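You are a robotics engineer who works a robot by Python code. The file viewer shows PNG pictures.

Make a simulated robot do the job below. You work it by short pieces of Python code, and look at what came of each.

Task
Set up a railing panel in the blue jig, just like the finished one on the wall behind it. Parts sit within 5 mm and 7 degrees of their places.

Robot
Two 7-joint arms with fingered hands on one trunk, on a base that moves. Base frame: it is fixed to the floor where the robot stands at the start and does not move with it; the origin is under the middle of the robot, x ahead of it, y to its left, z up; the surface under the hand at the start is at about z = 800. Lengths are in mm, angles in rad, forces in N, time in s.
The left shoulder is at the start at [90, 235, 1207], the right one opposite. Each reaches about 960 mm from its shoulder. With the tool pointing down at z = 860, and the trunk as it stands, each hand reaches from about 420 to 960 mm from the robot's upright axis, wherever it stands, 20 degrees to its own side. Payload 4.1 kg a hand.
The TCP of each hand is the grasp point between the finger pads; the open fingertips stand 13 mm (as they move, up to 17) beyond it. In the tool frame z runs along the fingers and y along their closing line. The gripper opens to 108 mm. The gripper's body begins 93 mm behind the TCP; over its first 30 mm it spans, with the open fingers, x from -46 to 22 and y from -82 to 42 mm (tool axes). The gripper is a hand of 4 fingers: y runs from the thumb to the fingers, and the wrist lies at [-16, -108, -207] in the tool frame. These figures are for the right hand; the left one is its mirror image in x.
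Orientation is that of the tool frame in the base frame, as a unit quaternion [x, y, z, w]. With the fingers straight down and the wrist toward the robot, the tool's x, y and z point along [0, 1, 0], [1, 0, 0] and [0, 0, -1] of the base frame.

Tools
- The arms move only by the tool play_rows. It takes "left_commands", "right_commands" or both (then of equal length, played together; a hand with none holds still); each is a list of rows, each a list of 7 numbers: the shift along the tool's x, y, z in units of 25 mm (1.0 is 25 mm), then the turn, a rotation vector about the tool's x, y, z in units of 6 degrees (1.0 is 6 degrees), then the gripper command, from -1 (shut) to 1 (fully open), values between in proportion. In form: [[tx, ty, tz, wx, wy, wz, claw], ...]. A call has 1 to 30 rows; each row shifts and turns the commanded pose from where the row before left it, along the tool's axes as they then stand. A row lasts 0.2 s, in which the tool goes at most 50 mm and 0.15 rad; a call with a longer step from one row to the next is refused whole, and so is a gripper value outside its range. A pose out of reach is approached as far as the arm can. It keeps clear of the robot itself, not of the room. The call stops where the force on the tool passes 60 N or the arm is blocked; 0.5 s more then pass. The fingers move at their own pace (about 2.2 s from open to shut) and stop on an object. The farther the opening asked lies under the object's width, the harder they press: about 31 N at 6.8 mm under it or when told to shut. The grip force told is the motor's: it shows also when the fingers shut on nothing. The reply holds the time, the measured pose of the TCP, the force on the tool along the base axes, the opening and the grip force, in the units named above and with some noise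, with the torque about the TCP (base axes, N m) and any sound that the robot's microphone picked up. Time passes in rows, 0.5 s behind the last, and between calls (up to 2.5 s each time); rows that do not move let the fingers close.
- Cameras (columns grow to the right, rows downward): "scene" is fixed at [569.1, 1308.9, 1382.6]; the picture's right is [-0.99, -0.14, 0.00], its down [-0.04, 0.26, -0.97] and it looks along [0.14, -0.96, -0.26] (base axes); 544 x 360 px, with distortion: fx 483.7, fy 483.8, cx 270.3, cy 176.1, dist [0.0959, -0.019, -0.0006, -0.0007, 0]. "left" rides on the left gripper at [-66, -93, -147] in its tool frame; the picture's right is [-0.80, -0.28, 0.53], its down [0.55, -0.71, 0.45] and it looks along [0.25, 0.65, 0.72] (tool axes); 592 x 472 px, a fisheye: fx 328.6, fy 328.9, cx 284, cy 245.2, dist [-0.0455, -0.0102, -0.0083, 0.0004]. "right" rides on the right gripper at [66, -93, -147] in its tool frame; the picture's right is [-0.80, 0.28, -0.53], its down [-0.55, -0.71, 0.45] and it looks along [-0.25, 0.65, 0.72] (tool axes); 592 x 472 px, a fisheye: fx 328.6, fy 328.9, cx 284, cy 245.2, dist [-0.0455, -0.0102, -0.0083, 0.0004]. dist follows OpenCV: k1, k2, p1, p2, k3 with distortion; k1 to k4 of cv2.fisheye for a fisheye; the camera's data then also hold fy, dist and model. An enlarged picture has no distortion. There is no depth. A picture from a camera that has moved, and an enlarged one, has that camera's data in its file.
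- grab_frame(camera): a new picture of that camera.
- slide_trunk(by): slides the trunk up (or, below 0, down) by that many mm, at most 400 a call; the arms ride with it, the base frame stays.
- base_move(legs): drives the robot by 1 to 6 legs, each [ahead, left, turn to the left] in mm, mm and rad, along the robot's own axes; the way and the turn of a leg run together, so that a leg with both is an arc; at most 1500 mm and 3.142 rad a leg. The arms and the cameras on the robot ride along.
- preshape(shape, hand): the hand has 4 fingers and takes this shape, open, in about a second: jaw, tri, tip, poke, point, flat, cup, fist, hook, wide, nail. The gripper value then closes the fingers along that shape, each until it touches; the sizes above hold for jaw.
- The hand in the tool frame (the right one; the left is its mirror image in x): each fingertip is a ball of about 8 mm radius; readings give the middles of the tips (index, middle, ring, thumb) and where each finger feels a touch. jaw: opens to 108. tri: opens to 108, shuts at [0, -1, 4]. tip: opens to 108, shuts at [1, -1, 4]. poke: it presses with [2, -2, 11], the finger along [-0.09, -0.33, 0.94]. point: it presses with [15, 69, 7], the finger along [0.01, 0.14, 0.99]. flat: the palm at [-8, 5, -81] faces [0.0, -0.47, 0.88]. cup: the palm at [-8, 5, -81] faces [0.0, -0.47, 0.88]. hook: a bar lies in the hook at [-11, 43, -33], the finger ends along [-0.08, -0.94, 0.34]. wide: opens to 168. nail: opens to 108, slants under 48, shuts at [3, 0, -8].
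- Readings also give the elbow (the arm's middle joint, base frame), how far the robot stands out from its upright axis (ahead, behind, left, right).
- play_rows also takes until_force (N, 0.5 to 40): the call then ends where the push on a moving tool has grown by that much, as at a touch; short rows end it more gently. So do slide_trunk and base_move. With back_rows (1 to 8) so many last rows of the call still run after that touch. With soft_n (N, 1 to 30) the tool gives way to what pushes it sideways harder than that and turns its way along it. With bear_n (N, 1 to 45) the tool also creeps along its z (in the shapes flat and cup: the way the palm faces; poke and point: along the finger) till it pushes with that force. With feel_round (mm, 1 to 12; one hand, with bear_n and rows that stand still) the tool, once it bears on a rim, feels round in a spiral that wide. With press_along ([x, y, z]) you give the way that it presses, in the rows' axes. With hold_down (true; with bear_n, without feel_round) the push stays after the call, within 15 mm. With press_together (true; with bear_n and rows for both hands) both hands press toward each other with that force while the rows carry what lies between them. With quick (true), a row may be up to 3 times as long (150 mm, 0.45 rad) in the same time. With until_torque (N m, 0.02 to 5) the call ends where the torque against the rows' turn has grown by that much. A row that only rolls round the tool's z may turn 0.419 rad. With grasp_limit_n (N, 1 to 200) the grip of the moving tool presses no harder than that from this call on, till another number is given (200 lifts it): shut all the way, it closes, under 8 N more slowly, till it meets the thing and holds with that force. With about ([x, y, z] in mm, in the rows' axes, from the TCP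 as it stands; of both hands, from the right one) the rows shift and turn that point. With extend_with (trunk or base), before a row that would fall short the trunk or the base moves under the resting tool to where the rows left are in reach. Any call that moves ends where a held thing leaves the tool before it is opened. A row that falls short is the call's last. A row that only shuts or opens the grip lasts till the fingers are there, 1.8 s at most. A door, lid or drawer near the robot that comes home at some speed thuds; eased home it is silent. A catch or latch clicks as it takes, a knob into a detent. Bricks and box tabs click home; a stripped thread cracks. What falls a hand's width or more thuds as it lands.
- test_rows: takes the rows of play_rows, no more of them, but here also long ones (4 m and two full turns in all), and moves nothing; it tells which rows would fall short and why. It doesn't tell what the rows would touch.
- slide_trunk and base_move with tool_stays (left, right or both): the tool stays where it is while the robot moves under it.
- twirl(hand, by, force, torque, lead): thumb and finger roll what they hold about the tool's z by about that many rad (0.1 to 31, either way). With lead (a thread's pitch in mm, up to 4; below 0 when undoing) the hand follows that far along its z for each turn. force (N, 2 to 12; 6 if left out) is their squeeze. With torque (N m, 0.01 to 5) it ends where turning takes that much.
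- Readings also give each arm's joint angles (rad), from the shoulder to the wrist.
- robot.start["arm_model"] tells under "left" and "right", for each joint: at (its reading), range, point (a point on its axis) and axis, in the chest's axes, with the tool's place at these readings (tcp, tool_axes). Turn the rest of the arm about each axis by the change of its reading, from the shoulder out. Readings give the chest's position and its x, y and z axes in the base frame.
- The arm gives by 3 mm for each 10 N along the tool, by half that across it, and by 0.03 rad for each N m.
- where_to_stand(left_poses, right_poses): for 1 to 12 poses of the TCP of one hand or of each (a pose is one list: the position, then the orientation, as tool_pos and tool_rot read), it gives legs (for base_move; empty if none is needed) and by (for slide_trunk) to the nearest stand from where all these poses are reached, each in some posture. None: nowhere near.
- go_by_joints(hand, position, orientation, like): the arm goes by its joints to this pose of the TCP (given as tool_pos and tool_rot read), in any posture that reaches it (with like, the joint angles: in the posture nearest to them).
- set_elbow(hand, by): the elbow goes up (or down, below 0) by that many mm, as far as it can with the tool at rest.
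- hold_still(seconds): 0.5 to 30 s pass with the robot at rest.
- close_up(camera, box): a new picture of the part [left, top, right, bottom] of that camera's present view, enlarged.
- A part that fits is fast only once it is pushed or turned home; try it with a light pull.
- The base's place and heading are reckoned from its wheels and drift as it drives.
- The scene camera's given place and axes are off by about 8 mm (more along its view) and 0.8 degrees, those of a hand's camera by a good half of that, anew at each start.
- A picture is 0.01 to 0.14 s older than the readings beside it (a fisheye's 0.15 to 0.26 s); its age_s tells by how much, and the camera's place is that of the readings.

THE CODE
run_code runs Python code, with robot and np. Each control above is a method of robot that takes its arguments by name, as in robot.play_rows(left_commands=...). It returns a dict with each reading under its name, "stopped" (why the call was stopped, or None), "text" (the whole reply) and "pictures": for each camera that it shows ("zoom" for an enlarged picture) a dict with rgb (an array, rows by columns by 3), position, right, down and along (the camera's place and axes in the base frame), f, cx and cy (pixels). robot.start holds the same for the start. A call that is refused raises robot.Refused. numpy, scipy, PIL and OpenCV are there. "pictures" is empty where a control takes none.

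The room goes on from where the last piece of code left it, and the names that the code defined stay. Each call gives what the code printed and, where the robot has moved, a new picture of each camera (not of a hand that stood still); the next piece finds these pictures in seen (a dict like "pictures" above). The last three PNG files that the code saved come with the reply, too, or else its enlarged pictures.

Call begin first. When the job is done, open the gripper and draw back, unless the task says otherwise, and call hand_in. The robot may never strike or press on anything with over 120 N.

Request:
begin()

```text
The code runs in /workdir/runs/start0.
time_s: 0.0
left_tool_pos: [625.9, 303.4, 1201.2]
left_tool_rot: [0.707, 0.708, -0.001, 0.0]
left_wrist_force: [0.6, 1.3, -0.2]
left_ft_torque: [0.02, -0.04, 0.0]
left_width: 107.4
left_finger_force: 0.0
left_shape: jaw
left_fingertips: [[-8.9, 60.8, 4.4], [10.4, 60.8, 4.3], [27.5, 61.9, 0.2], [6.4, -61.4, 2.2]]
left_joint angles: [1.222, 1.283, -0.639, 2.082, 1.299, -1.63, 1.005]
left_elbow: [313.2, 546.3, 1247.6]
right_tool_pos: [554.4, -195.1, 1181.4]
right_tool_rot: [0.708, 0.707, 0.001, 0.0]
right_wrist_force: [-0.2, 0.7, -0.4]
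right_ft_torque: [-0.04, -0.01, -0.03]
right_width: 108.0
right_finger_force: 0.0
right_shape: jaw
right_fingertips: [[9.0, 60.7, 3.8], [-10.0, 62.0, 4.4], [-28.5, 61.4, -0.1], [-6.9, -60.9, 2.7]]
right_joint angles: [1.339, 1.129, -0.602, 1.976, -1.861, 1.789, -2.138]
right_elbow: [361.3, -502.8, 1252.2]
trunk travel left (down, up): [-700.0, 240.0]
robot x, y, heading: [-1.0, -1.8, 0.002]
stands out: [707.0, 289.0, 623.0, 583.0]
chest position: [5.4, 0.6, 1193.1]
chest axes: [[1.0, 0.0, -0.004], [0.0, 1.0, -0.0003], [0.004, 0.0003, 1.0]]
at 0 s; pictures: scene, right, left
```

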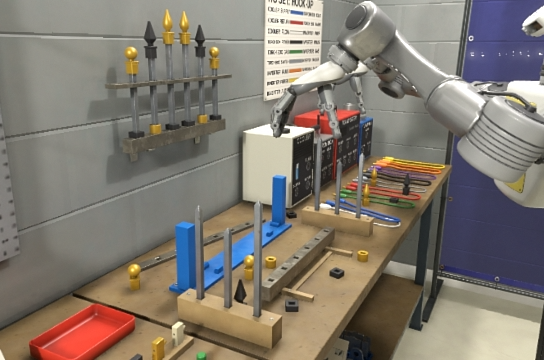

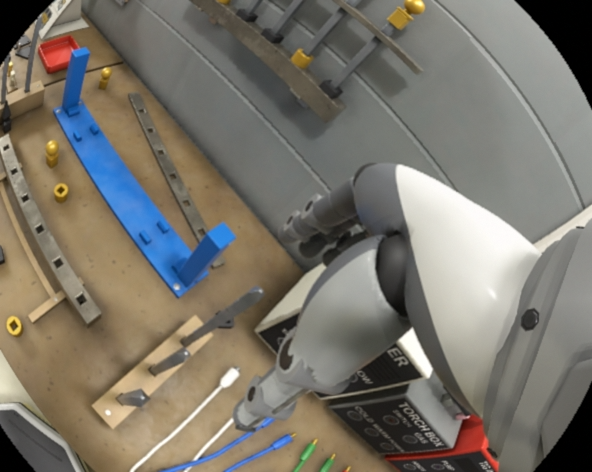

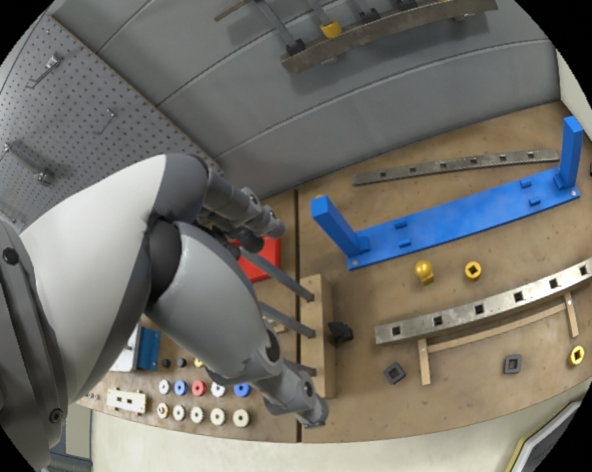

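```python
print(robot.start.keys())
for k,v in robot.start['pictures'].items():
    print(k,{a:b for a,b in v.items() if a!='rgb'})
print(robot.start['arm_model'])
r=robot.close_up(camera='scene',box=[95,0,245,170])
print(r['text'])
r=robot.close_up(camera='scene',box=[115,165,385,355])
r=robot.close_up(camera='scene',box=[290,100,460,245])
```

```text
dict_keys(['stopped', 'text', 'time_s', 'left_tool_pos', 'left_tool_rot', 'left_wrist_force', 'left_ft_torque', 'left_width', 'left_finger_force', 'left_shape', 'left_fingertips', 'left_joint angles', 'left_elbow', 'right_tool_pos', 'right_tool_rot', 'right_wrist_force', 'right_ft_torque', 'right_width', 'right_finger_force', 'right_shape', 'right_fingertips', 'right_joint angles', 'right_elbow', 'trunk travel left (down, up)', 'robot x, y, heading', 'stands out', 'chest position', 'chest axes', 'pictures', 'arm_model'])
scene {'position': array([ 569.1, 1308.9, 1382.6]), 'right': array([-0.9902, -0.14  ,  0.    ]), 'down': array([-0.0364,  0.2573, -0.9657]), 'along': array([ 0.1352, -0.9561, -0.2598]), 'f': 483.7, 'cx': 270.3, 'cy': 176.1, 'fy': 483.8, 'dist': array([ 0.0959, -0.019 , -0.0006, -0.0007,  0.    ]), 'model': 'radial', 'age_s': 0.023}
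right {'position': array([ 460.2, -128.7, 1329.8]), 'right': array([ 0.2849, -0.7974,  0.5319]), 'down': array([-0.707 , -0.5496, -0.4452]), 'along': array([ 0.6472, -0.2492, -0.7204]), 'f': 328.6, 'cx': 284.0, 'cy': 245.2, 'fy': 328.9, 'dist': array([-0.0455, -0.0102, -0.0083,  0.0004]), 'model': 'fisheye', 'age_s': 0.213}
left {'position': array([ 534.1,  236.6, 1350.5]), 'right': array([-0.2827, -0.7978, -0.5325]), 'down': array([-0.7065,  0.5487, -0.4469]), 'along': array([ 0.6487,  0.2498, -0.7188]), 'f': 328.6, 'cx': 284.0, 'cy': 245.2, 'fy': 328.9, 'dist': array([-0.0455, -0.0102, -0.0083,  0.0004]), 'model': 'fisheye', 'age_s': 0.198}
{'left': {'at': [1.2226, 1.28334, -0.63897, 2.08183, 1.2987, -1.62996, 1.00461], 'range': [[-1.15192, 2.96706], [-0.40143, 2.56563], [-2.56563, 2.56563], [0.03491, 2.51327], [-2.86234, 2.86234], [-2.00713, 2.00713], [-3.00197, 3.00197]], 'point': [[65.2, 165.3, 0.6], [85.6, 234.7, 14.4], [145.4, 332.4, 22.2], [308.2, 545.1, 55.0], [375.1, 472.0, 103.3], [506.2, 317.8, 220.2], [539.6, 317.8, 176.5]], 'axis': [[0.0012, -0.9553, -0.2958], [0.3376, -0.278, 0.8993], [-0.5207, -0.8511, -0.0677], [0.4282, -0.1917, -0.8831], [-0.3896, 0.8426, -0.3718], [-0.6703, -0.5363, -0.5129], [-0.6074, -0.0004, 0.7944]], 'slides': [False, False, False, False, False, False, False], 'tcp': [615.9, 301.7, 14.0], 'tool_axes': [[-0.0001, 1.0, 0.0005], [1.0, 0.0001, 0.0071], [0.0071, 0.0005, -1.0]]}, 'right': {'at': [1.33937, 1.12836, -0.60127, 1.97554, -1.8607, 1.78861, -2.13873], 'range': [[-1.15192, 2.96706], [-0.40143, 2.56563], [-2.56563, 2.56563], [0.03491, 2.51327], [-2.86234, 2.86234], [-2.00713, 2.00713], [-3.00197, 3.00197]], 'point': [[65.2, -166.0, 0.5], [86.3, -234.6, 16.6], [161.8, -320.8, 24.9], [356.8, -503.6, 62.0], [413.4, -431.3, 123.0], [433.9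, -211.5, 199.9], [467.3, -211.4, 156.2]], 'axis': [[-0.0012, -0.9554, 0.2953], [-0.2255, -0.2874, -0.9309], [0.6577, -0.7498, 0.0721], [-0.465, -0.3289, 0.8219], [0.2857, 0.823, 0.491], [-0.67, 0.5378, -0.5117], [0.6073, 0.0006, -0.7945]], 'slides': [False, False, False, False, False, False, False], 'tcp': [543.5, -195.1, -6.3], 'tool_axes': [[-0.0004, 1.0, 0.0004], [1.0, 0.0004, 0.0069], [0.0069, 0.0004, -1.0]]}}
2.14 times; it has an f, cx and cy of its own
at 0 s; pictures: 002_zoom.png, 003_zoom.png, 004_zoom.png
```

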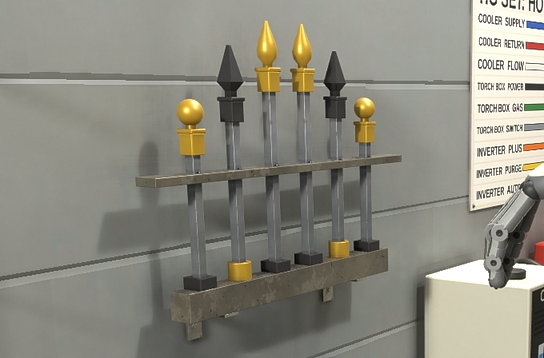

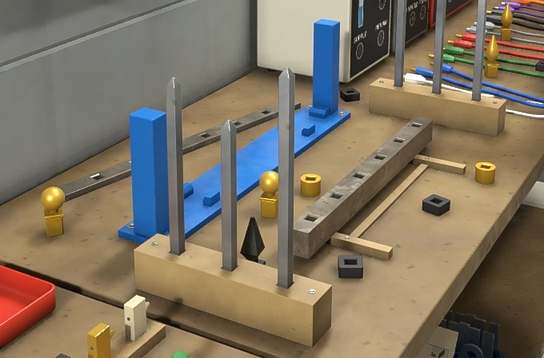

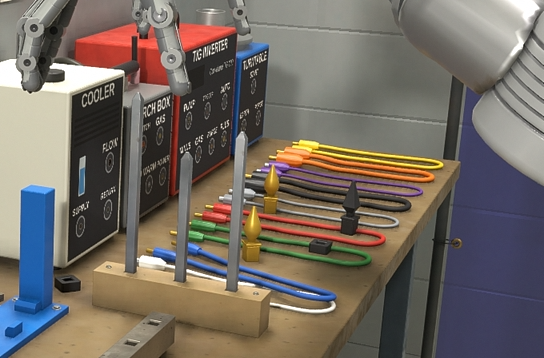

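```python
r=robot.close_up(camera='scene',box=[100,0,236,90])
r=robot.close_up(camera='scene',box=[100,78,236,168])
r=robot.close_up(camera='left',box=[290,90,592,400])
print(r['pictures']['zoom'].keys(), r['pictures']['zoom']['rgb'].shape)
```

```text
dict_keys(['position', 'right', 'down', 'along', 'f', 'cx', 'cy', 'age_s', 'rgb']) (592, 592, 3)
at 0 s; pictures: 005_zoom.png, 006_zoom.png, 007_zoom.png
```

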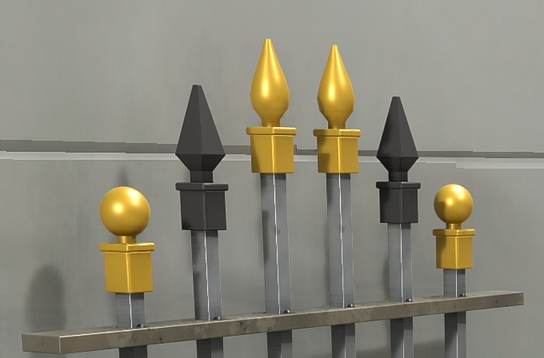

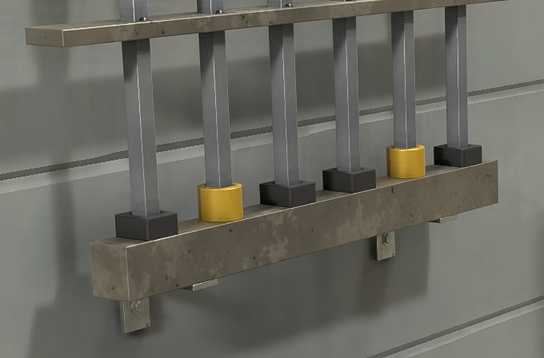

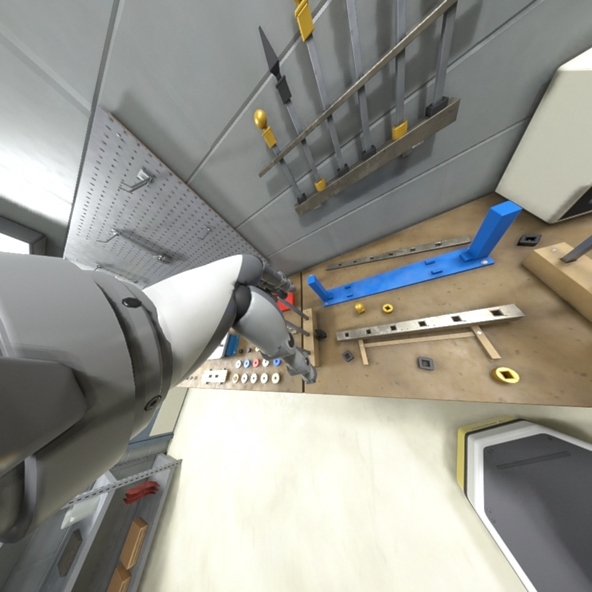

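```python
import cv2
from PIL import Image
from scipy.spatial.transform import Rotation as Rot
np.set_printoptions(precision=2,suppress=True,linewidth=160)
def camR(c): return np.array([c['right'],c['down'],c['along']],float)
def ray(c,u,v):
    fx=c['f'];fy=c.get('fy',fx)
    K=np.array([[fx,0,c['cx']],[0,fy,c['cy']],[0,0,1.]])
    p=np.array([[[u,v]]],float)
    m=c.get('model')
    if m=='fisheye':
        xd=(u-c['cx'])/fx; yd=(v-c['cy'])/fy
        rd=np.hypot(xd,yd); k=c['dist']; th=rd
        for _ in range(30):
            t2=th*th
            f=th*(1+k[0]*t2+k[1]*t2**2+k[2]*t2**3+k[3]*t2**4)-rd
            df=1+3*k[0]*t2+5*k[1]*t2**2+7*k[2]*t2**3+9*k[3]*t2**4
            th-=f/df
        s=np.sin(th)/rd if rd>1e-9 else 1
        d=np.array([xd*s,yd*s,np.cos(th)])
    elif m=='radial':
        x,y=cv2.undistortPoints(p,K,np.array(c['dist']))[0,0]; d=np.array([x,y,1])
    else:
        d=np.array([(u-c['cx'])/fx,(v-c['cy'])/fy,1])
    d=camR(c).T@d
    return np.array(c['position'],float), d/np.linalg.norm(d)
def proj(c,P):
    P=np.atleast_2d(np.array(P,float))
    q=(P-c['position'])@camR(c).T
    fx=c['f'];fy=c.get('fy',fx); m=c.get('model')
    if m=='fisheye':
        r=np.hypot(q[:,0],q[:,1]); th=np.arctan2(r,q[:,2]); k=c['dist']; t2=th*th
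        rd=th*(1+k[0]*t2+k[1]*t2**2+k[2]*t2**3+k[3]*t2**4)
        x=q[:,0]/np.maximum(r,1e-9)*rd; y=q[:,1]/np.maximum(r,1e-9)*rd
    else:
        x=q[:,0]/q[:,2]; y=q[:,1]/q[:,2]
        if m=='radial':
            k=c['dist']; r2=x*x+y*y; s=1+k[0]*r2+k[1]*r2*r2+k[4]*r2**3
            x,y=x*s+2*k[2]*x*y+k[3]*(r2+2*x*x), y*s+k[2]*(r2+2*y*y)+2*k[3]*x*y
    return np.stack([x*fx+c['cx'],y*fy+c['cy']],1)
def onz(c,u,v,z):
    o,d=ray(c,u,v); return o+d*(z-o[2])/d[2]
def onax(c,u,v,ax,val):
    o,d=ray(c,u,v); return o+d*(val-o[ax])/d[ax]
def tri(*obs):
    A=np.zeros((3,3));b=np.zeros(3);L=[]
    for c,u,v in obs:
        o,d=ray(c,u,v); M=np.eye(3)-np.outer(d,d); A+=M;b+=M@o;L.append((o,M))
    p=np.linalg.solve(A,b)
    return p,np.array([np.linalg.norm(M@(p-o)) for o,M in L])
S0=robot.start['pictures']
print({a:b for a,b in r['pictures']['zoom'].items() if a!='rgb'})
Ls,Rs,Ss=S0['left'],S0['right'],S0['scene']
print('ball1',tri((Ls,424,269),(Rs,52,147),(Ss,249,261)))
print('gold collar',tri((Ls,473,269),(Rs,61,190),(Ss,271,259)))
print('gold collar2',tri((Ls,577,354),(Rs,14,325),(Ss,363,252)))
print('post L top',tri((Ls,320,205),(Rs,79,51),(Ss,185,225)))
print('post R top',tri((Ls,573,123),(Rs,221,234),(Ss,279,178)))
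def ortho(c,x0,x1,y0,y1,z,s=2):
    # top view: up = +x, right = -y
    xs=np.arange(x1,x0,-1/s); ys=np.arange(y1,y0,-1/s)
    X,Y=np.meshgrid(xs,ys,indexing='ij')
    uv=proj(c,np.stack([X.ravel(),Y.ravel(),np.full(X.size,z)],1)).astype(np.float32)
    im=cv2.remap(c['rgb'],uv[:,0].reshape(X.shape),uv[:,1].reshape(X.shape),cv2.INTER_CUBIC)
    return im
def grid(im,x0,x1,y0,y1,s,step=50):
    im=np.ascontiguousarray(im)
    for x in range(int(np.ceil(x0/step)*step),int(x1)+1,step):
        r_=int((x1-x)*s); cv2.line(im,(0,r_),(8,r_),(255,0,0),1); cv2.putText(im,str(x),(10,r_+4),0,0.4,(255,0,0),1)
    for y in range(int(np.ceil(y0/step)*step),int(y1)+1,step):
        c_=int((y1-y)*s); cv2.line(im,(c_,0),(c_,8),(255,0,0),1); cv2.putText(im,str(y),(c_-12,20),0,0.4,(255,0,0),1)
    for x in range(int(np.ceil(x0/step)*step),int(x1)+1,step):
        for y in range(int(np.ceil(y0/step)*step),int(y1)+1,step):
            cv2.circle(im,(int((y1-y)*s),int((x1-x)*s)),1,(255,0,0),-1)
    return im
def save(im,name): Image.fromarray(im).save(name)
save(grid(ortho(Ls,400,1000,-400,500,800,1.2),400,1000,-400,500,1.2),'oL.png')
save(grid(ortho(Rs,400,1000,-600,400,800,1.1),400,1000,-600,400,1.1),'oR.png')
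```

```text
{'position': array([ 534.1,  236.6, 1350.5]), 'right': array([-0.28, -0.8 , -0.53]), 'down': array([-0.71,  0.55, -0.45]), 'along': array([ 0.65,  0.25, -0.72]), 'f': 138.0, 'cx': 295.8, 'cy': 295.8, 'age_s': 0.198}
ball1 (array([770.37, 200.25, 852.32]), array([ 4.49,  6.62, 10.97]))
gold collar (array([726.05, 125.66, 827.33]), array([2.4 , 7.03, 9.42]))
gold collar2 (array([482.41,  42.76, 829.66]), array([2.56, 5.58, 7.13]))
post L top (array([904.61, 289.22, 974.37]), array([ 4.45,  8.51, 10.43]))
post R top (array([ 741.69, -163.25,  972.29]), array([2.2 , 7.22, 9.18]))
at 0 s; pictures: oL.png, oR.png
```

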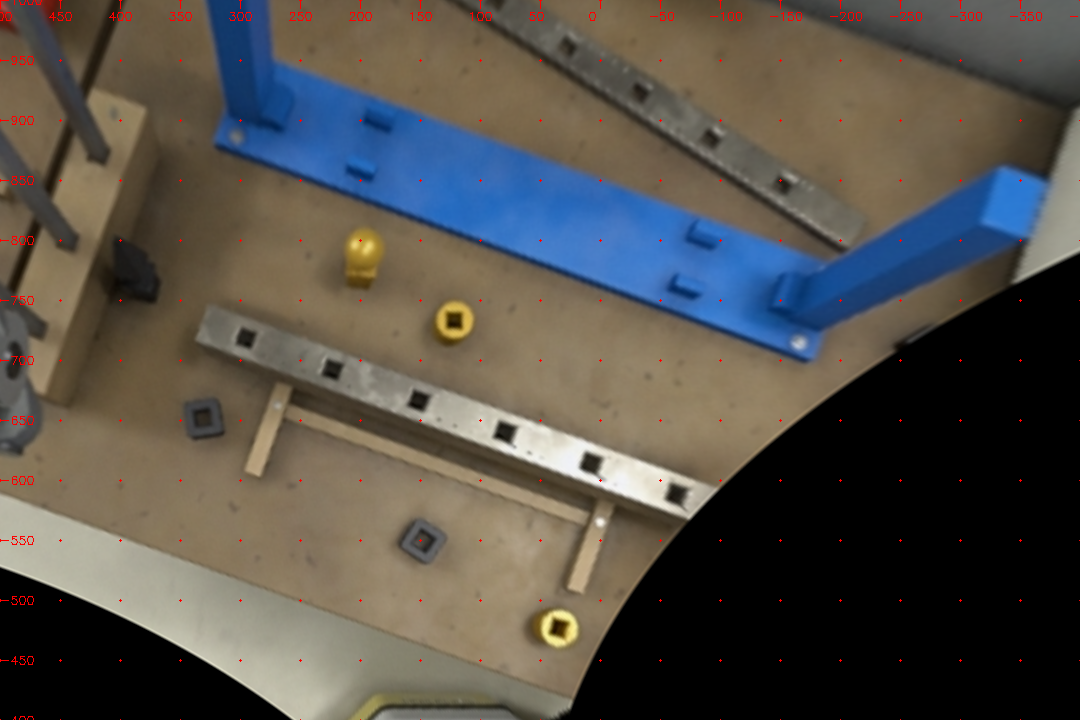

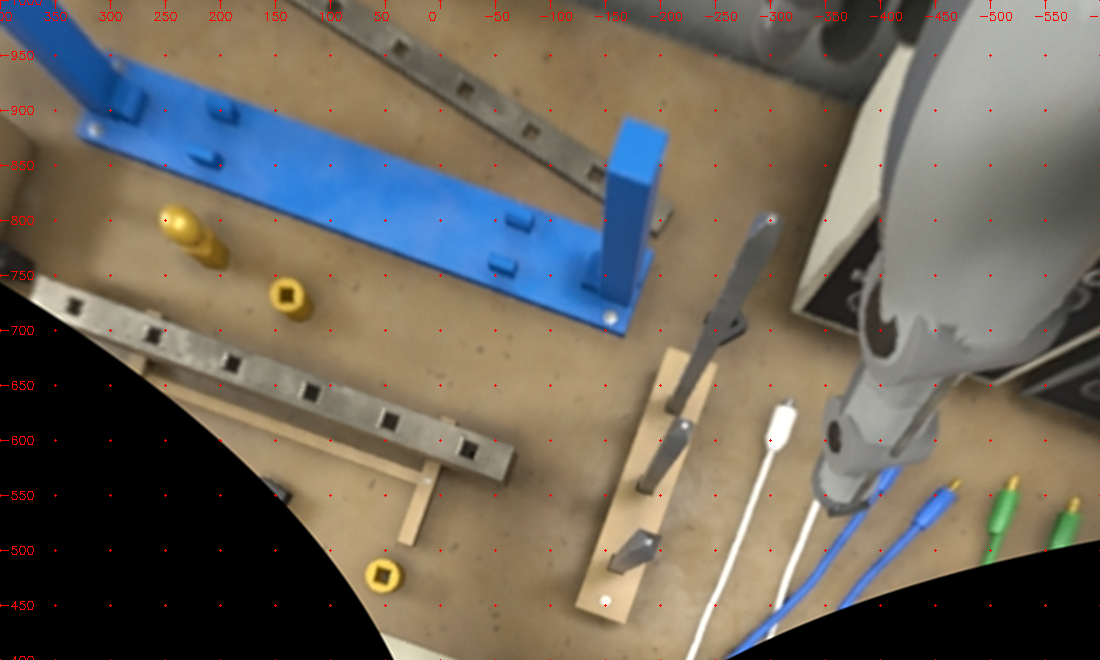

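```python
r=robot.slide_trunk(by=40)
r=robot.base_move(legs=[[0,0,-0.351],[0,338,0]])
print(r['text'])
```

```text
time_s: 4.9
left_tool_pos: [804.9, 387.1, 1241.6]
left_tool_rot: [0.818, 0.576, -0.002, 0.0]
left_wrist_force: [-1.1, 0.0, -0.4]
left_ft_torque: [-0.01, 0.03, -0.04]
left_width: 107.4
left_finger_force: 0.2
left_shape: jaw
left_fingertips: [[-8.9, 60.8, 4.4], [10.4, 60.8, 4.3], [27.5, 61.9, 0.2], [6.4, -61.4, 2.2]]
left_joint angles: [1.222, 1.283, -0.637, 2.08, 1.3, -1.632, 1.004]
left_elbow: [591.6, 722.2, 1283.3]
right_tool_pos: [568.0, -53.4, 1222.1]
right_tool_rot: [0.818, 0.576, -0.001, 0.0]
right_wrist_force: [-0.1, 0.3, -0.1]
right_ft_torque: [-0.02, -0.01, -0.01]
right_width: 108.0
right_finger_force: 0.0
right_shape: jaw
right_fingertips: [[9.0, 60.7, 3.8], [-10.0, 62.0, 4.4], [-28.5, 61.4, -0.1], [-6.9, -60.9, 2.7]]
right_joint angles: [1.34, 1.127, -0.602, 1.976, -1.861, 1.789, -2.138]
right_elbow: [282.5, -280.9, 1293.4]
trunk travel left (down, up): [-740.0, 200.0]
robot x, y, heading: [111.7, 314.9, -0.343]
stands out: [708.0, 289.0, 624.0, 582.0]
chest position: [118.0, 313.1, 1233.0]
chest axes: [[0.9414, -0.3373, -0.004], [0.3373, 0.9414, -0.0011], [0.0042, -0.0003, 1.0]]
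at 5 s; pictures: scene, right, left
```

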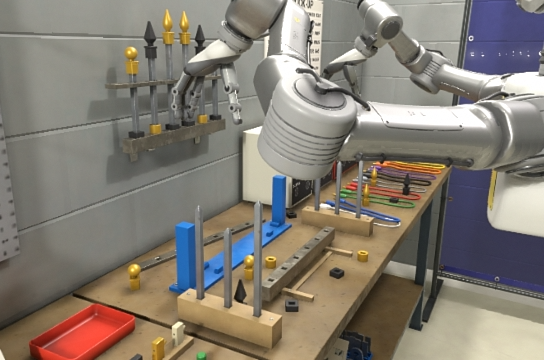

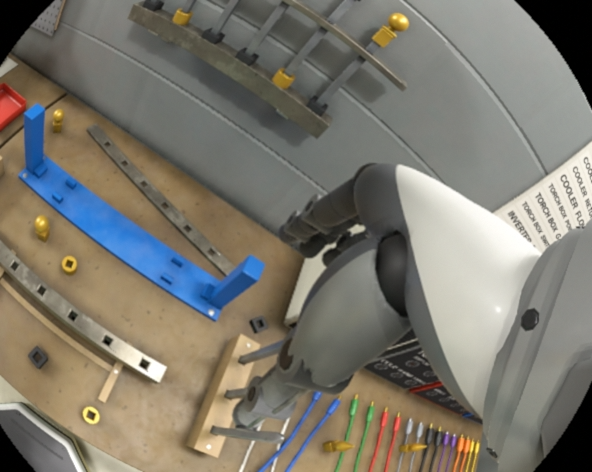

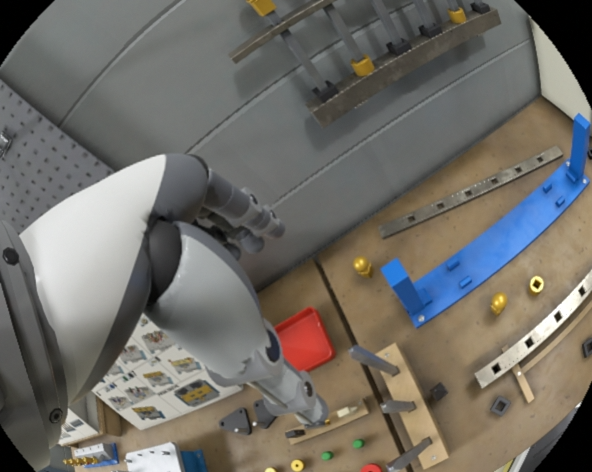

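```python
from scipy.spatial.transform import Slerp
RW=Rot.from_euler('z',0.349).as_matrix()   # base -> work frame
ST={}
def upd(r):
    for k,v in r.items():
        if k not in('pictures','text'): ST[k]=v
    return r
upd(r)
def pose(h):
    return RW@np.array(ST[h+'_tool_pos'],float), RW@Rot.from_quat(ST[h+'_tool_rot']).as_matrix()
def force(h): return RW@np.array(ST[h+'_wrist_force'],float)
def torque(h): return RW@np.array(ST[h+'_ft_torque'],float)
R0=np.array([[0,1,0],[1,0,0],[0,0,-1.]]).T
def Rx(a): return Rot.from_euler('x',a,degrees=True).as_matrix()
def Ry(a): return Rot.from_euler('y',a,degrees=True).as_matrix()
def Rz(a): return Rot.from_euler('z',a,degrees=True).as_matrix()
def ori(yaw=0,pitch=0,roll=0):
    # yaw about world z; pitch>0: fingers point ahead; roll>0: fingers point to the left
    return Rz(yaw)@Ry(-pitch)@Rx(roll)@R0
GR={'left':1.0,'right':1.0}
def rows_between(p0,Ra,p1,Rb,g,step=30,rstep=0.1,n=None):
    ang=Rot.from_matrix(Ra.T@Rb).as_rotvec()
    if n is None: n=int(max(1,np.ceil(np.linalg.norm(p1-p0)/step),np.ceil(np.linalg.norm(ang)/rstep)))
    rows=[];Rc=Ra.copy()
    for i in range(n):
        d=Rc.T@((p1-p0)/n); w=ang/n
        rows.append([*(d/25),*(w/np.radians(6)),g]); Rc=Rc@Rot.from_rotvec(w).as_matrix()
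    return [[float(x) for x in r_] for r_ in rows]
def path_rows(h,wps,g=None,step=30,rstep=0.1):
    p,R=pose(h); g=GR[h] if g is None else g; rows=[]
    for w in wps:
        p1=p if w[0] is None else np.array(w[0],float); R1=R if w[1] is None else w[1]
        rows+=rows_between(p,R,p1,R1,g,step,rstep); p,R=p1,R1
    return rows
def show(h):
    p,R=pose(h)
    e=Rot.from_matrix(R@R0.T).as_euler('ZYX',degrees=True)
    print(f"{h}: p={p.round(1)} yaw/pitch/roll={e[0]:.1f},{-e[1]:.1f},{e[2]:.1f} F={force(h).round(1)} T={torque(h).round(2)} w={ST[h+'_width']} gf={ST[h+'_finger_force']} stop={ST['stopped']}")
def play(h,rows,**kw):
    r=None
    for i in range(0,len(rows),30):
        r=upd(robot.play_rows(**{h+'_commands':rows[i:i+30]},**kw))
        GR[h]=rows[min(i+29,len(rows)-1)][6]
        if r['stopped']: break
    return r
def test(h,wps):
    p,R=pose(h); rows=path_rows(h,wps,step=100,rstep=0.3)
    return robot.test_rows(**{h+'_commands':rows})['text']
def go(h,p=None,R=None,g=None,step=30,rstep=0.1,quiet=False,**kw):
    r=play(h,path_rows(h,[(p,R)],g,step,rstep),**kw)
    if not quiet: show(h)
    return r
def gop(h,wps,g=None,step=30,rstep=0.1,**kw):
    r=play(h,path_rows(h,wps,g,step,rstep),**kw); show(h); return r
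CAL={'left':np.zeros(6),'right':np.zeros(6),'scene':np.zeros(6)}
def toW(c,name):
    c=dict(c); c['name']=name
    c['p0']=RW@np.array(c['position'],float)
    M=camR(c)@RW.T; U,_,V=np.linalg.svd(M); c['M0']=U@V
    return applycal(c)
def applycal(c,cal=None):
    cal=CAL[c['name']] if cal is None else cal
    c=dict(c); M=Rot.from_rotvec(cal[3:]).as_matrix().T@c['M0']
    c['position']=c['p0']+c['M0'].T@cal[:3]; c['right'],c['down'],c['along']=M
    return c
PICS=[]
def snap(name):
    r=robot.grab_frame(camera=name); upd(r)
    c=toW(r['pictures'][name],name); PICS.append(c); return c
def zoom(name,box):
    r=robot.close_up(camera=name,box=[int(b) for b in box]); return toW(r['pictures']['zoom'],name)
show('left');show('right')
print(test('right',[([600,250,1150],ori(0,-15,0))]))
r=robot.grab_frame(camera='right'); print(r.keys(), r['text'])
```

```text
left: p=[ 624.   639.  1241.6] yaw/pitch/roll=0.3,-0.1,-0.2 F=[-1.  -0.4 -0.4] T=[-0.02  0.02 -0.04] w=107.4 gf=0.2 stop=None
right: p=[ 552.   144.1 1222.1] yaw/pitch/roll=0.3,-0.1,-0.1 F=[-0.2  0.2 -0.1] T=[-0.02 -0.02 -0.01] w=108.0 gf=0.0 stop=None
every row is in reach
right fingertips at the last pose, as now bent (base frame): [[705.0, 17.0, 1131.0], [700.0, -2.0, 1131.0], [694.0, -19.0, 1135.0], [589.0, 42.0, 1165.0]]
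dict_keys(['stopped', 'text', 'taken', 'pictures']) taken
at 5 s; pictures: scene
```

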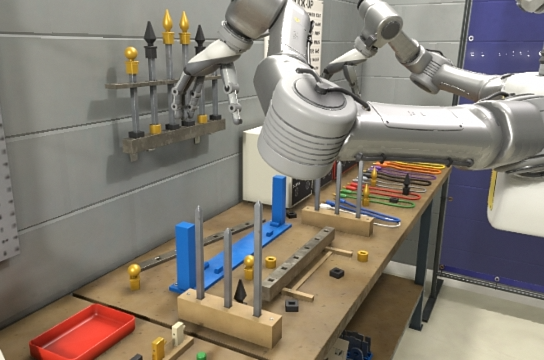

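```python
calR=[]
for p,R in [([600,230,1160],ori(0,-20,0)),([620,180,1160],ori(-35,-20,0)),([560,300,1140],ori(30,-20,0)),([520,260,1060],ori(0,0,0)),([660,260,1120],ori(-15,-35,0)),([600,300,1080],ori(-40,-10,-15))]:
    t=test('right',[(p,R)])
    if not t.startswith('every'): print('skip',p,t); continue
    go('right',p,R); upd(robot.hold_still(seconds=0.5)); calR.append(snap('right'))
save(np.vstack([np.hstack([c['rgb'] for c in calR[i:i+2]]) for i in range(0,len(calR)-1,2)]),'m.png')
```

```text
right: p=[ 599.   228.2 1161.4] yaw/pitch/roll=0.0,-20.1,0.2 F=[-0.6 -0.4  0.8] T=[ 0.02  0.02 -0.01] w=108.0 gf=0.1 stop=None
right: p=[ 620.1  179.6 1158.5] yaw/pitch/roll=-35.0,-20.0,0.0 F=[ 0.6  0.  -0.3] T=[-0.01 -0.01 -0.01] w=108.0 gf=0.1 stop=None
right: p=[ 559.8  302.3 1140.5] yaw/pitch/roll=30.2,-20.1,-0.3 F=[ 0.4 -0.1 -0.6] T=[-0.01  0.02  0.  ] w=108.0 gf=0.0 stop=None
right: p=[ 520.5  258.2 1060.6] yaw/pitch/roll=0.0,0.3,0.5 F=[-0.5  0.5  0.2] T=[ 0.    0.   -0.01] w=108.0 gf=0.1 stop=None
right: p=[ 660.6  259.3 1119. ] yaw/pitch/roll=-15.3,-35.0,-0.1 F=[-0.7 -0.4  0.2] T=[ 0.02 -0.    0.01] w=108.0 gf=0.1 stop=None
right: p=[ 600.1  298.3 1081. ] yaw/pitch/roll=-40.1,-10.0,-14.9 F=[-0.5 -0.9  0.5] T=[-0.02  0.    0.  ] w=108.0 gf=0.1 stop=None
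at 21 s; pictures: scene, right, m.png
```

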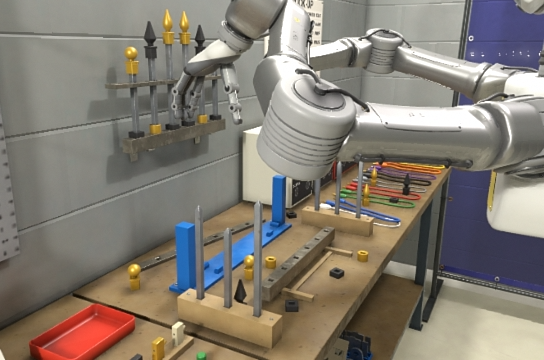

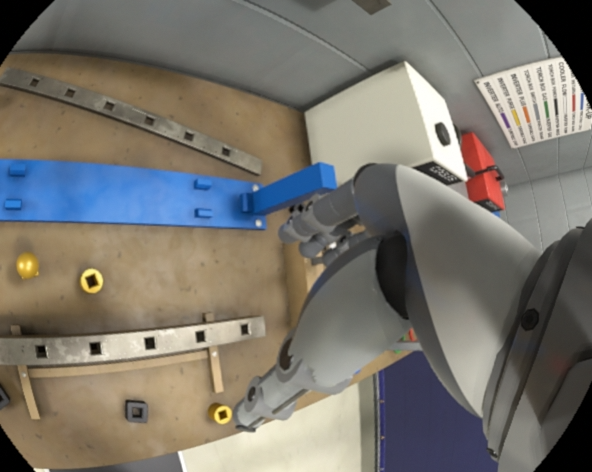

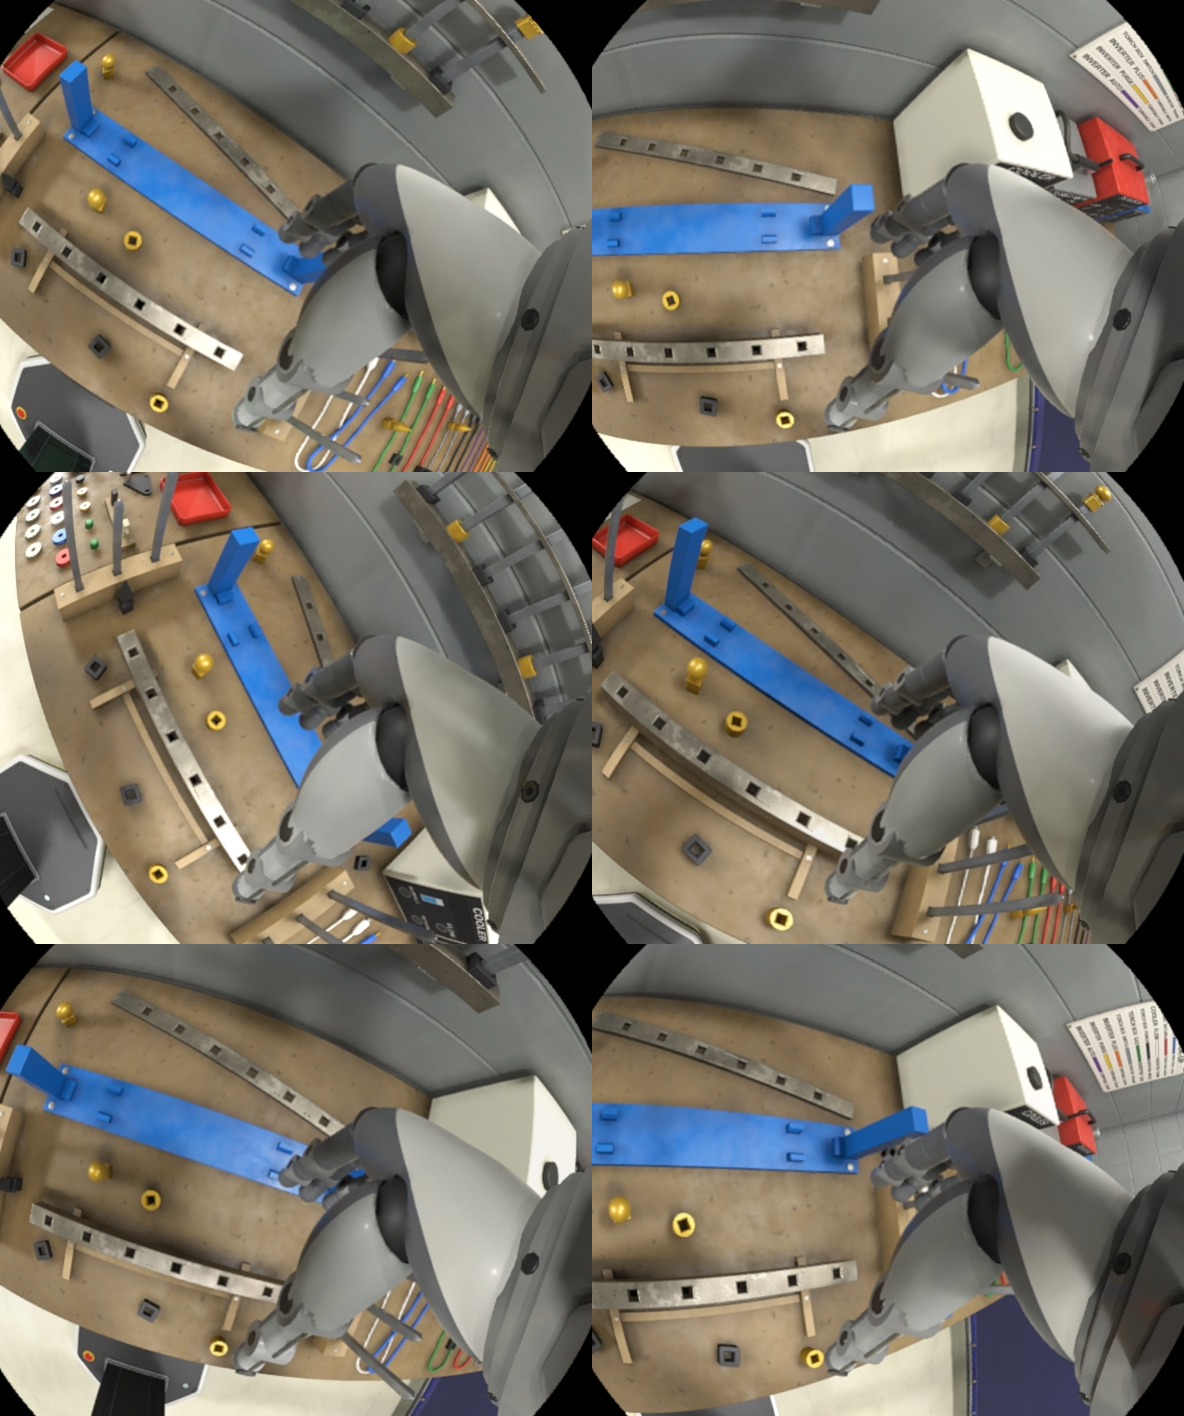

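```python
gop('right',[([560,250,1200],ori(0,0,0)),([520,60,1220],ori(0,0,0))])
calL=[]
go('left',[600,460,1220],ori(0,-10,0))
for p,R in [([600,446,1160],ori(0,-20,0)),([620,496,1160],ori(35,-20,0)),([560,376,1140],ori(-30,-20,0)),([520,416,1060],ori(0,0,0)),([660,416,1120],ori(15,-35,0)),([600,378,1080],ori(40,-10,15))]:
    t=test('left',[(p,R)])
    if not t.startswith('every'): print('skip',p,t); continue
    go('left',p,R); upd(robot.hold_still(seconds=0.5)); calL.append(snap('left'))
save(np.vstack([np.hstack([c['rgb'] for c in calL[i:i+2]]) for i in range(0,len(calL)-1,2)]),'m.png')
```

```text
right: p=[ 521.8   59.1 1218.2] yaw/pitch/roll=-0.4,-0.0,0.2 F=[-0.6  0.3 -0.7] T=[ 0.02  0.01 -0.05] w=108.0 gf=0.0 stop=None
left: p=[ 597.9  460.5 1221.5] yaw/pitch/roll=0.1,-10.0,-0.0 F=[ 0.7 -1.3 -0.5] T=[ 0.02 -0.02  0.03] w=107.4 gf=0.1 stop=None
left: p=[ 599.5  447.4 1158.5] yaw/pitch/roll=0.1,-20.3,0.4 F=[0.6 0.6 0.1] T=[ 0.02 -0.02 -0.02] w=107.4 gf=0.0 stop=None
left: p=[ 620.3  495.4 1160. ] yaw/pitch/roll=34.8,-20.1,-0.1 F=[ 0.2 -0.   0.2] T=[-0.02 -0.02 -0.02] w=107.4 gf=0.0 stop=None
left: p=[ 560.2  374.1 1140.9] yaw/pitch/roll=-29.8,-19.7,-0.3 F=[-0.5 -0.2 -0.1] T=[-0.    0.01  0.  ] w=107.4 gf=0.0 stop=None
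left: p=[ 521.5  418.8 1060.8] yaw/pitch/roll=0.3,-0.2,-0.0 F=[ 0.4  0.1 -0.4] T=[ 0.02 -0.02  0.01] w=107.4 gf=0.0 stop=None
left: p=[ 659.2  416.1 1119.7] yaw/pitch/roll=14.7,-35.1,-0.2 F=[-0.1  0.2 -0.2] T=[-0.01 -0.01  0.02] w=107.4 gf=0.1 stop=None
left: p=[ 599.2  375.4 1079.2] yaw/pitch/roll=40.1,-9.7,14.9 F=[0.7 0.1 0. ] T=[0.02 0.02 0.02] w=107.6 gf=0.1 stop=None
at 41 s; pictures: scene, right, left, m.png
```

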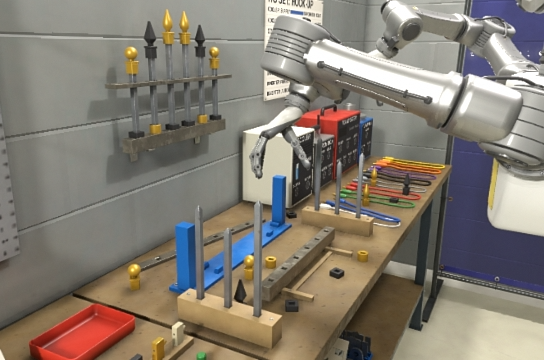

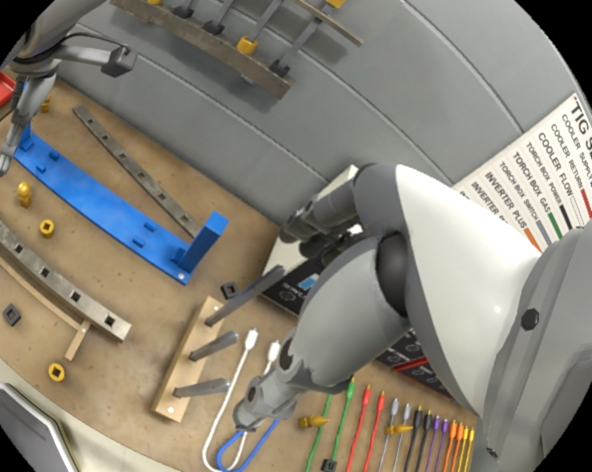

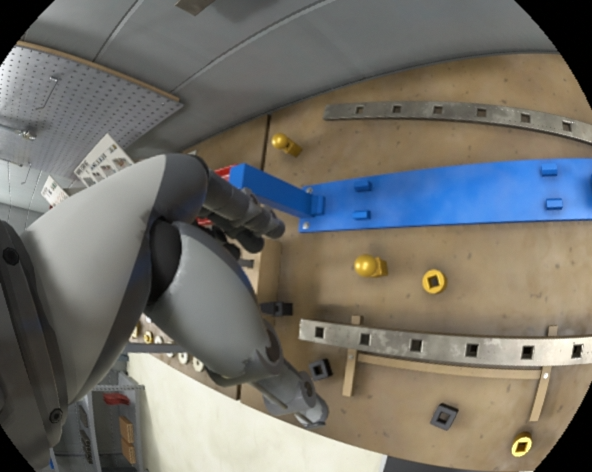

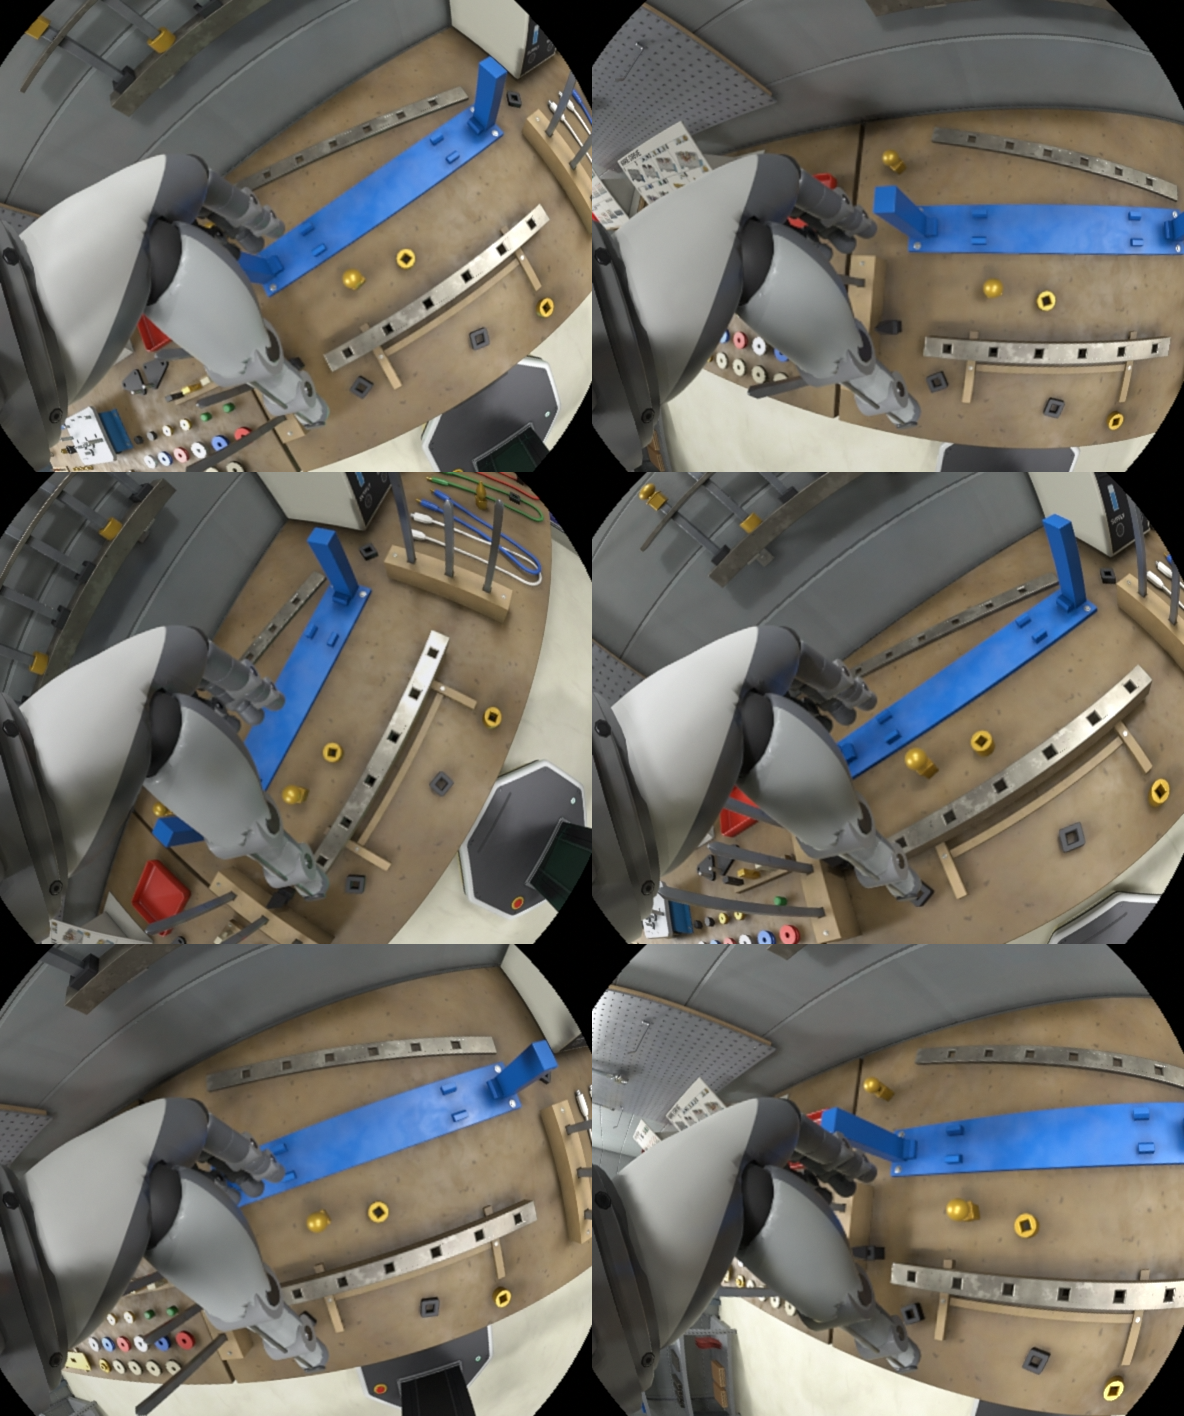

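```python
save(grid(ortho(calL[1],400,1000,0,700,800,1.5),400,1000,0,700,1.5),'oL.png')
save(grid(ortho(calR[0],400,1000,0,700,800,1.5),400,1000,0,700,1.5),'oR.png')
a,b=calR[0],calL[0]
print('h6',tri((a,219,351),(b,532,224)))
print('h1',tri((a,37,226),(b,348,352)))
print('gc',tri((a,133,240),(b,405,258)))
print('gc2',tri((a,158,403),(b,546,307)))
print('bc',tri((a,99,345),(b,479,338)))
print('screwR',tri((a,292,287),(b,497,133)))
print('screwL',tri((a,69,133),(b,272,288)))
print('woodscrew',tri((a,187,355),(b,520,257)))
```

```text
h6 (array([558.78, 178.41, 881.65]), array([0.64, 0.64]))
h1 (array([557.52, 503.5 , 869.66]), array([0.3, 0.3]))
gc (array([632.17, 365.78, 843.27]), array([1.03, 1.03]))
gc2 (array([442.06, 214.1 , 854.51]), array([0.64, 0.64]))
bc (array([469.62, 329.91, 842.9 ]), array([0.02, 0.02]))
screwR (array([701.47, 120.82, 864.63]), array([0.11, 0.11]))
screwL (array([700.66, 561.35, 868.27]), array([0.01, 0.01]))
woodscrew (array([529.15, 206.18, 830.66]), array([0.79, 0.79]))
at 41 s; pictures: oL.png, oR.png
```

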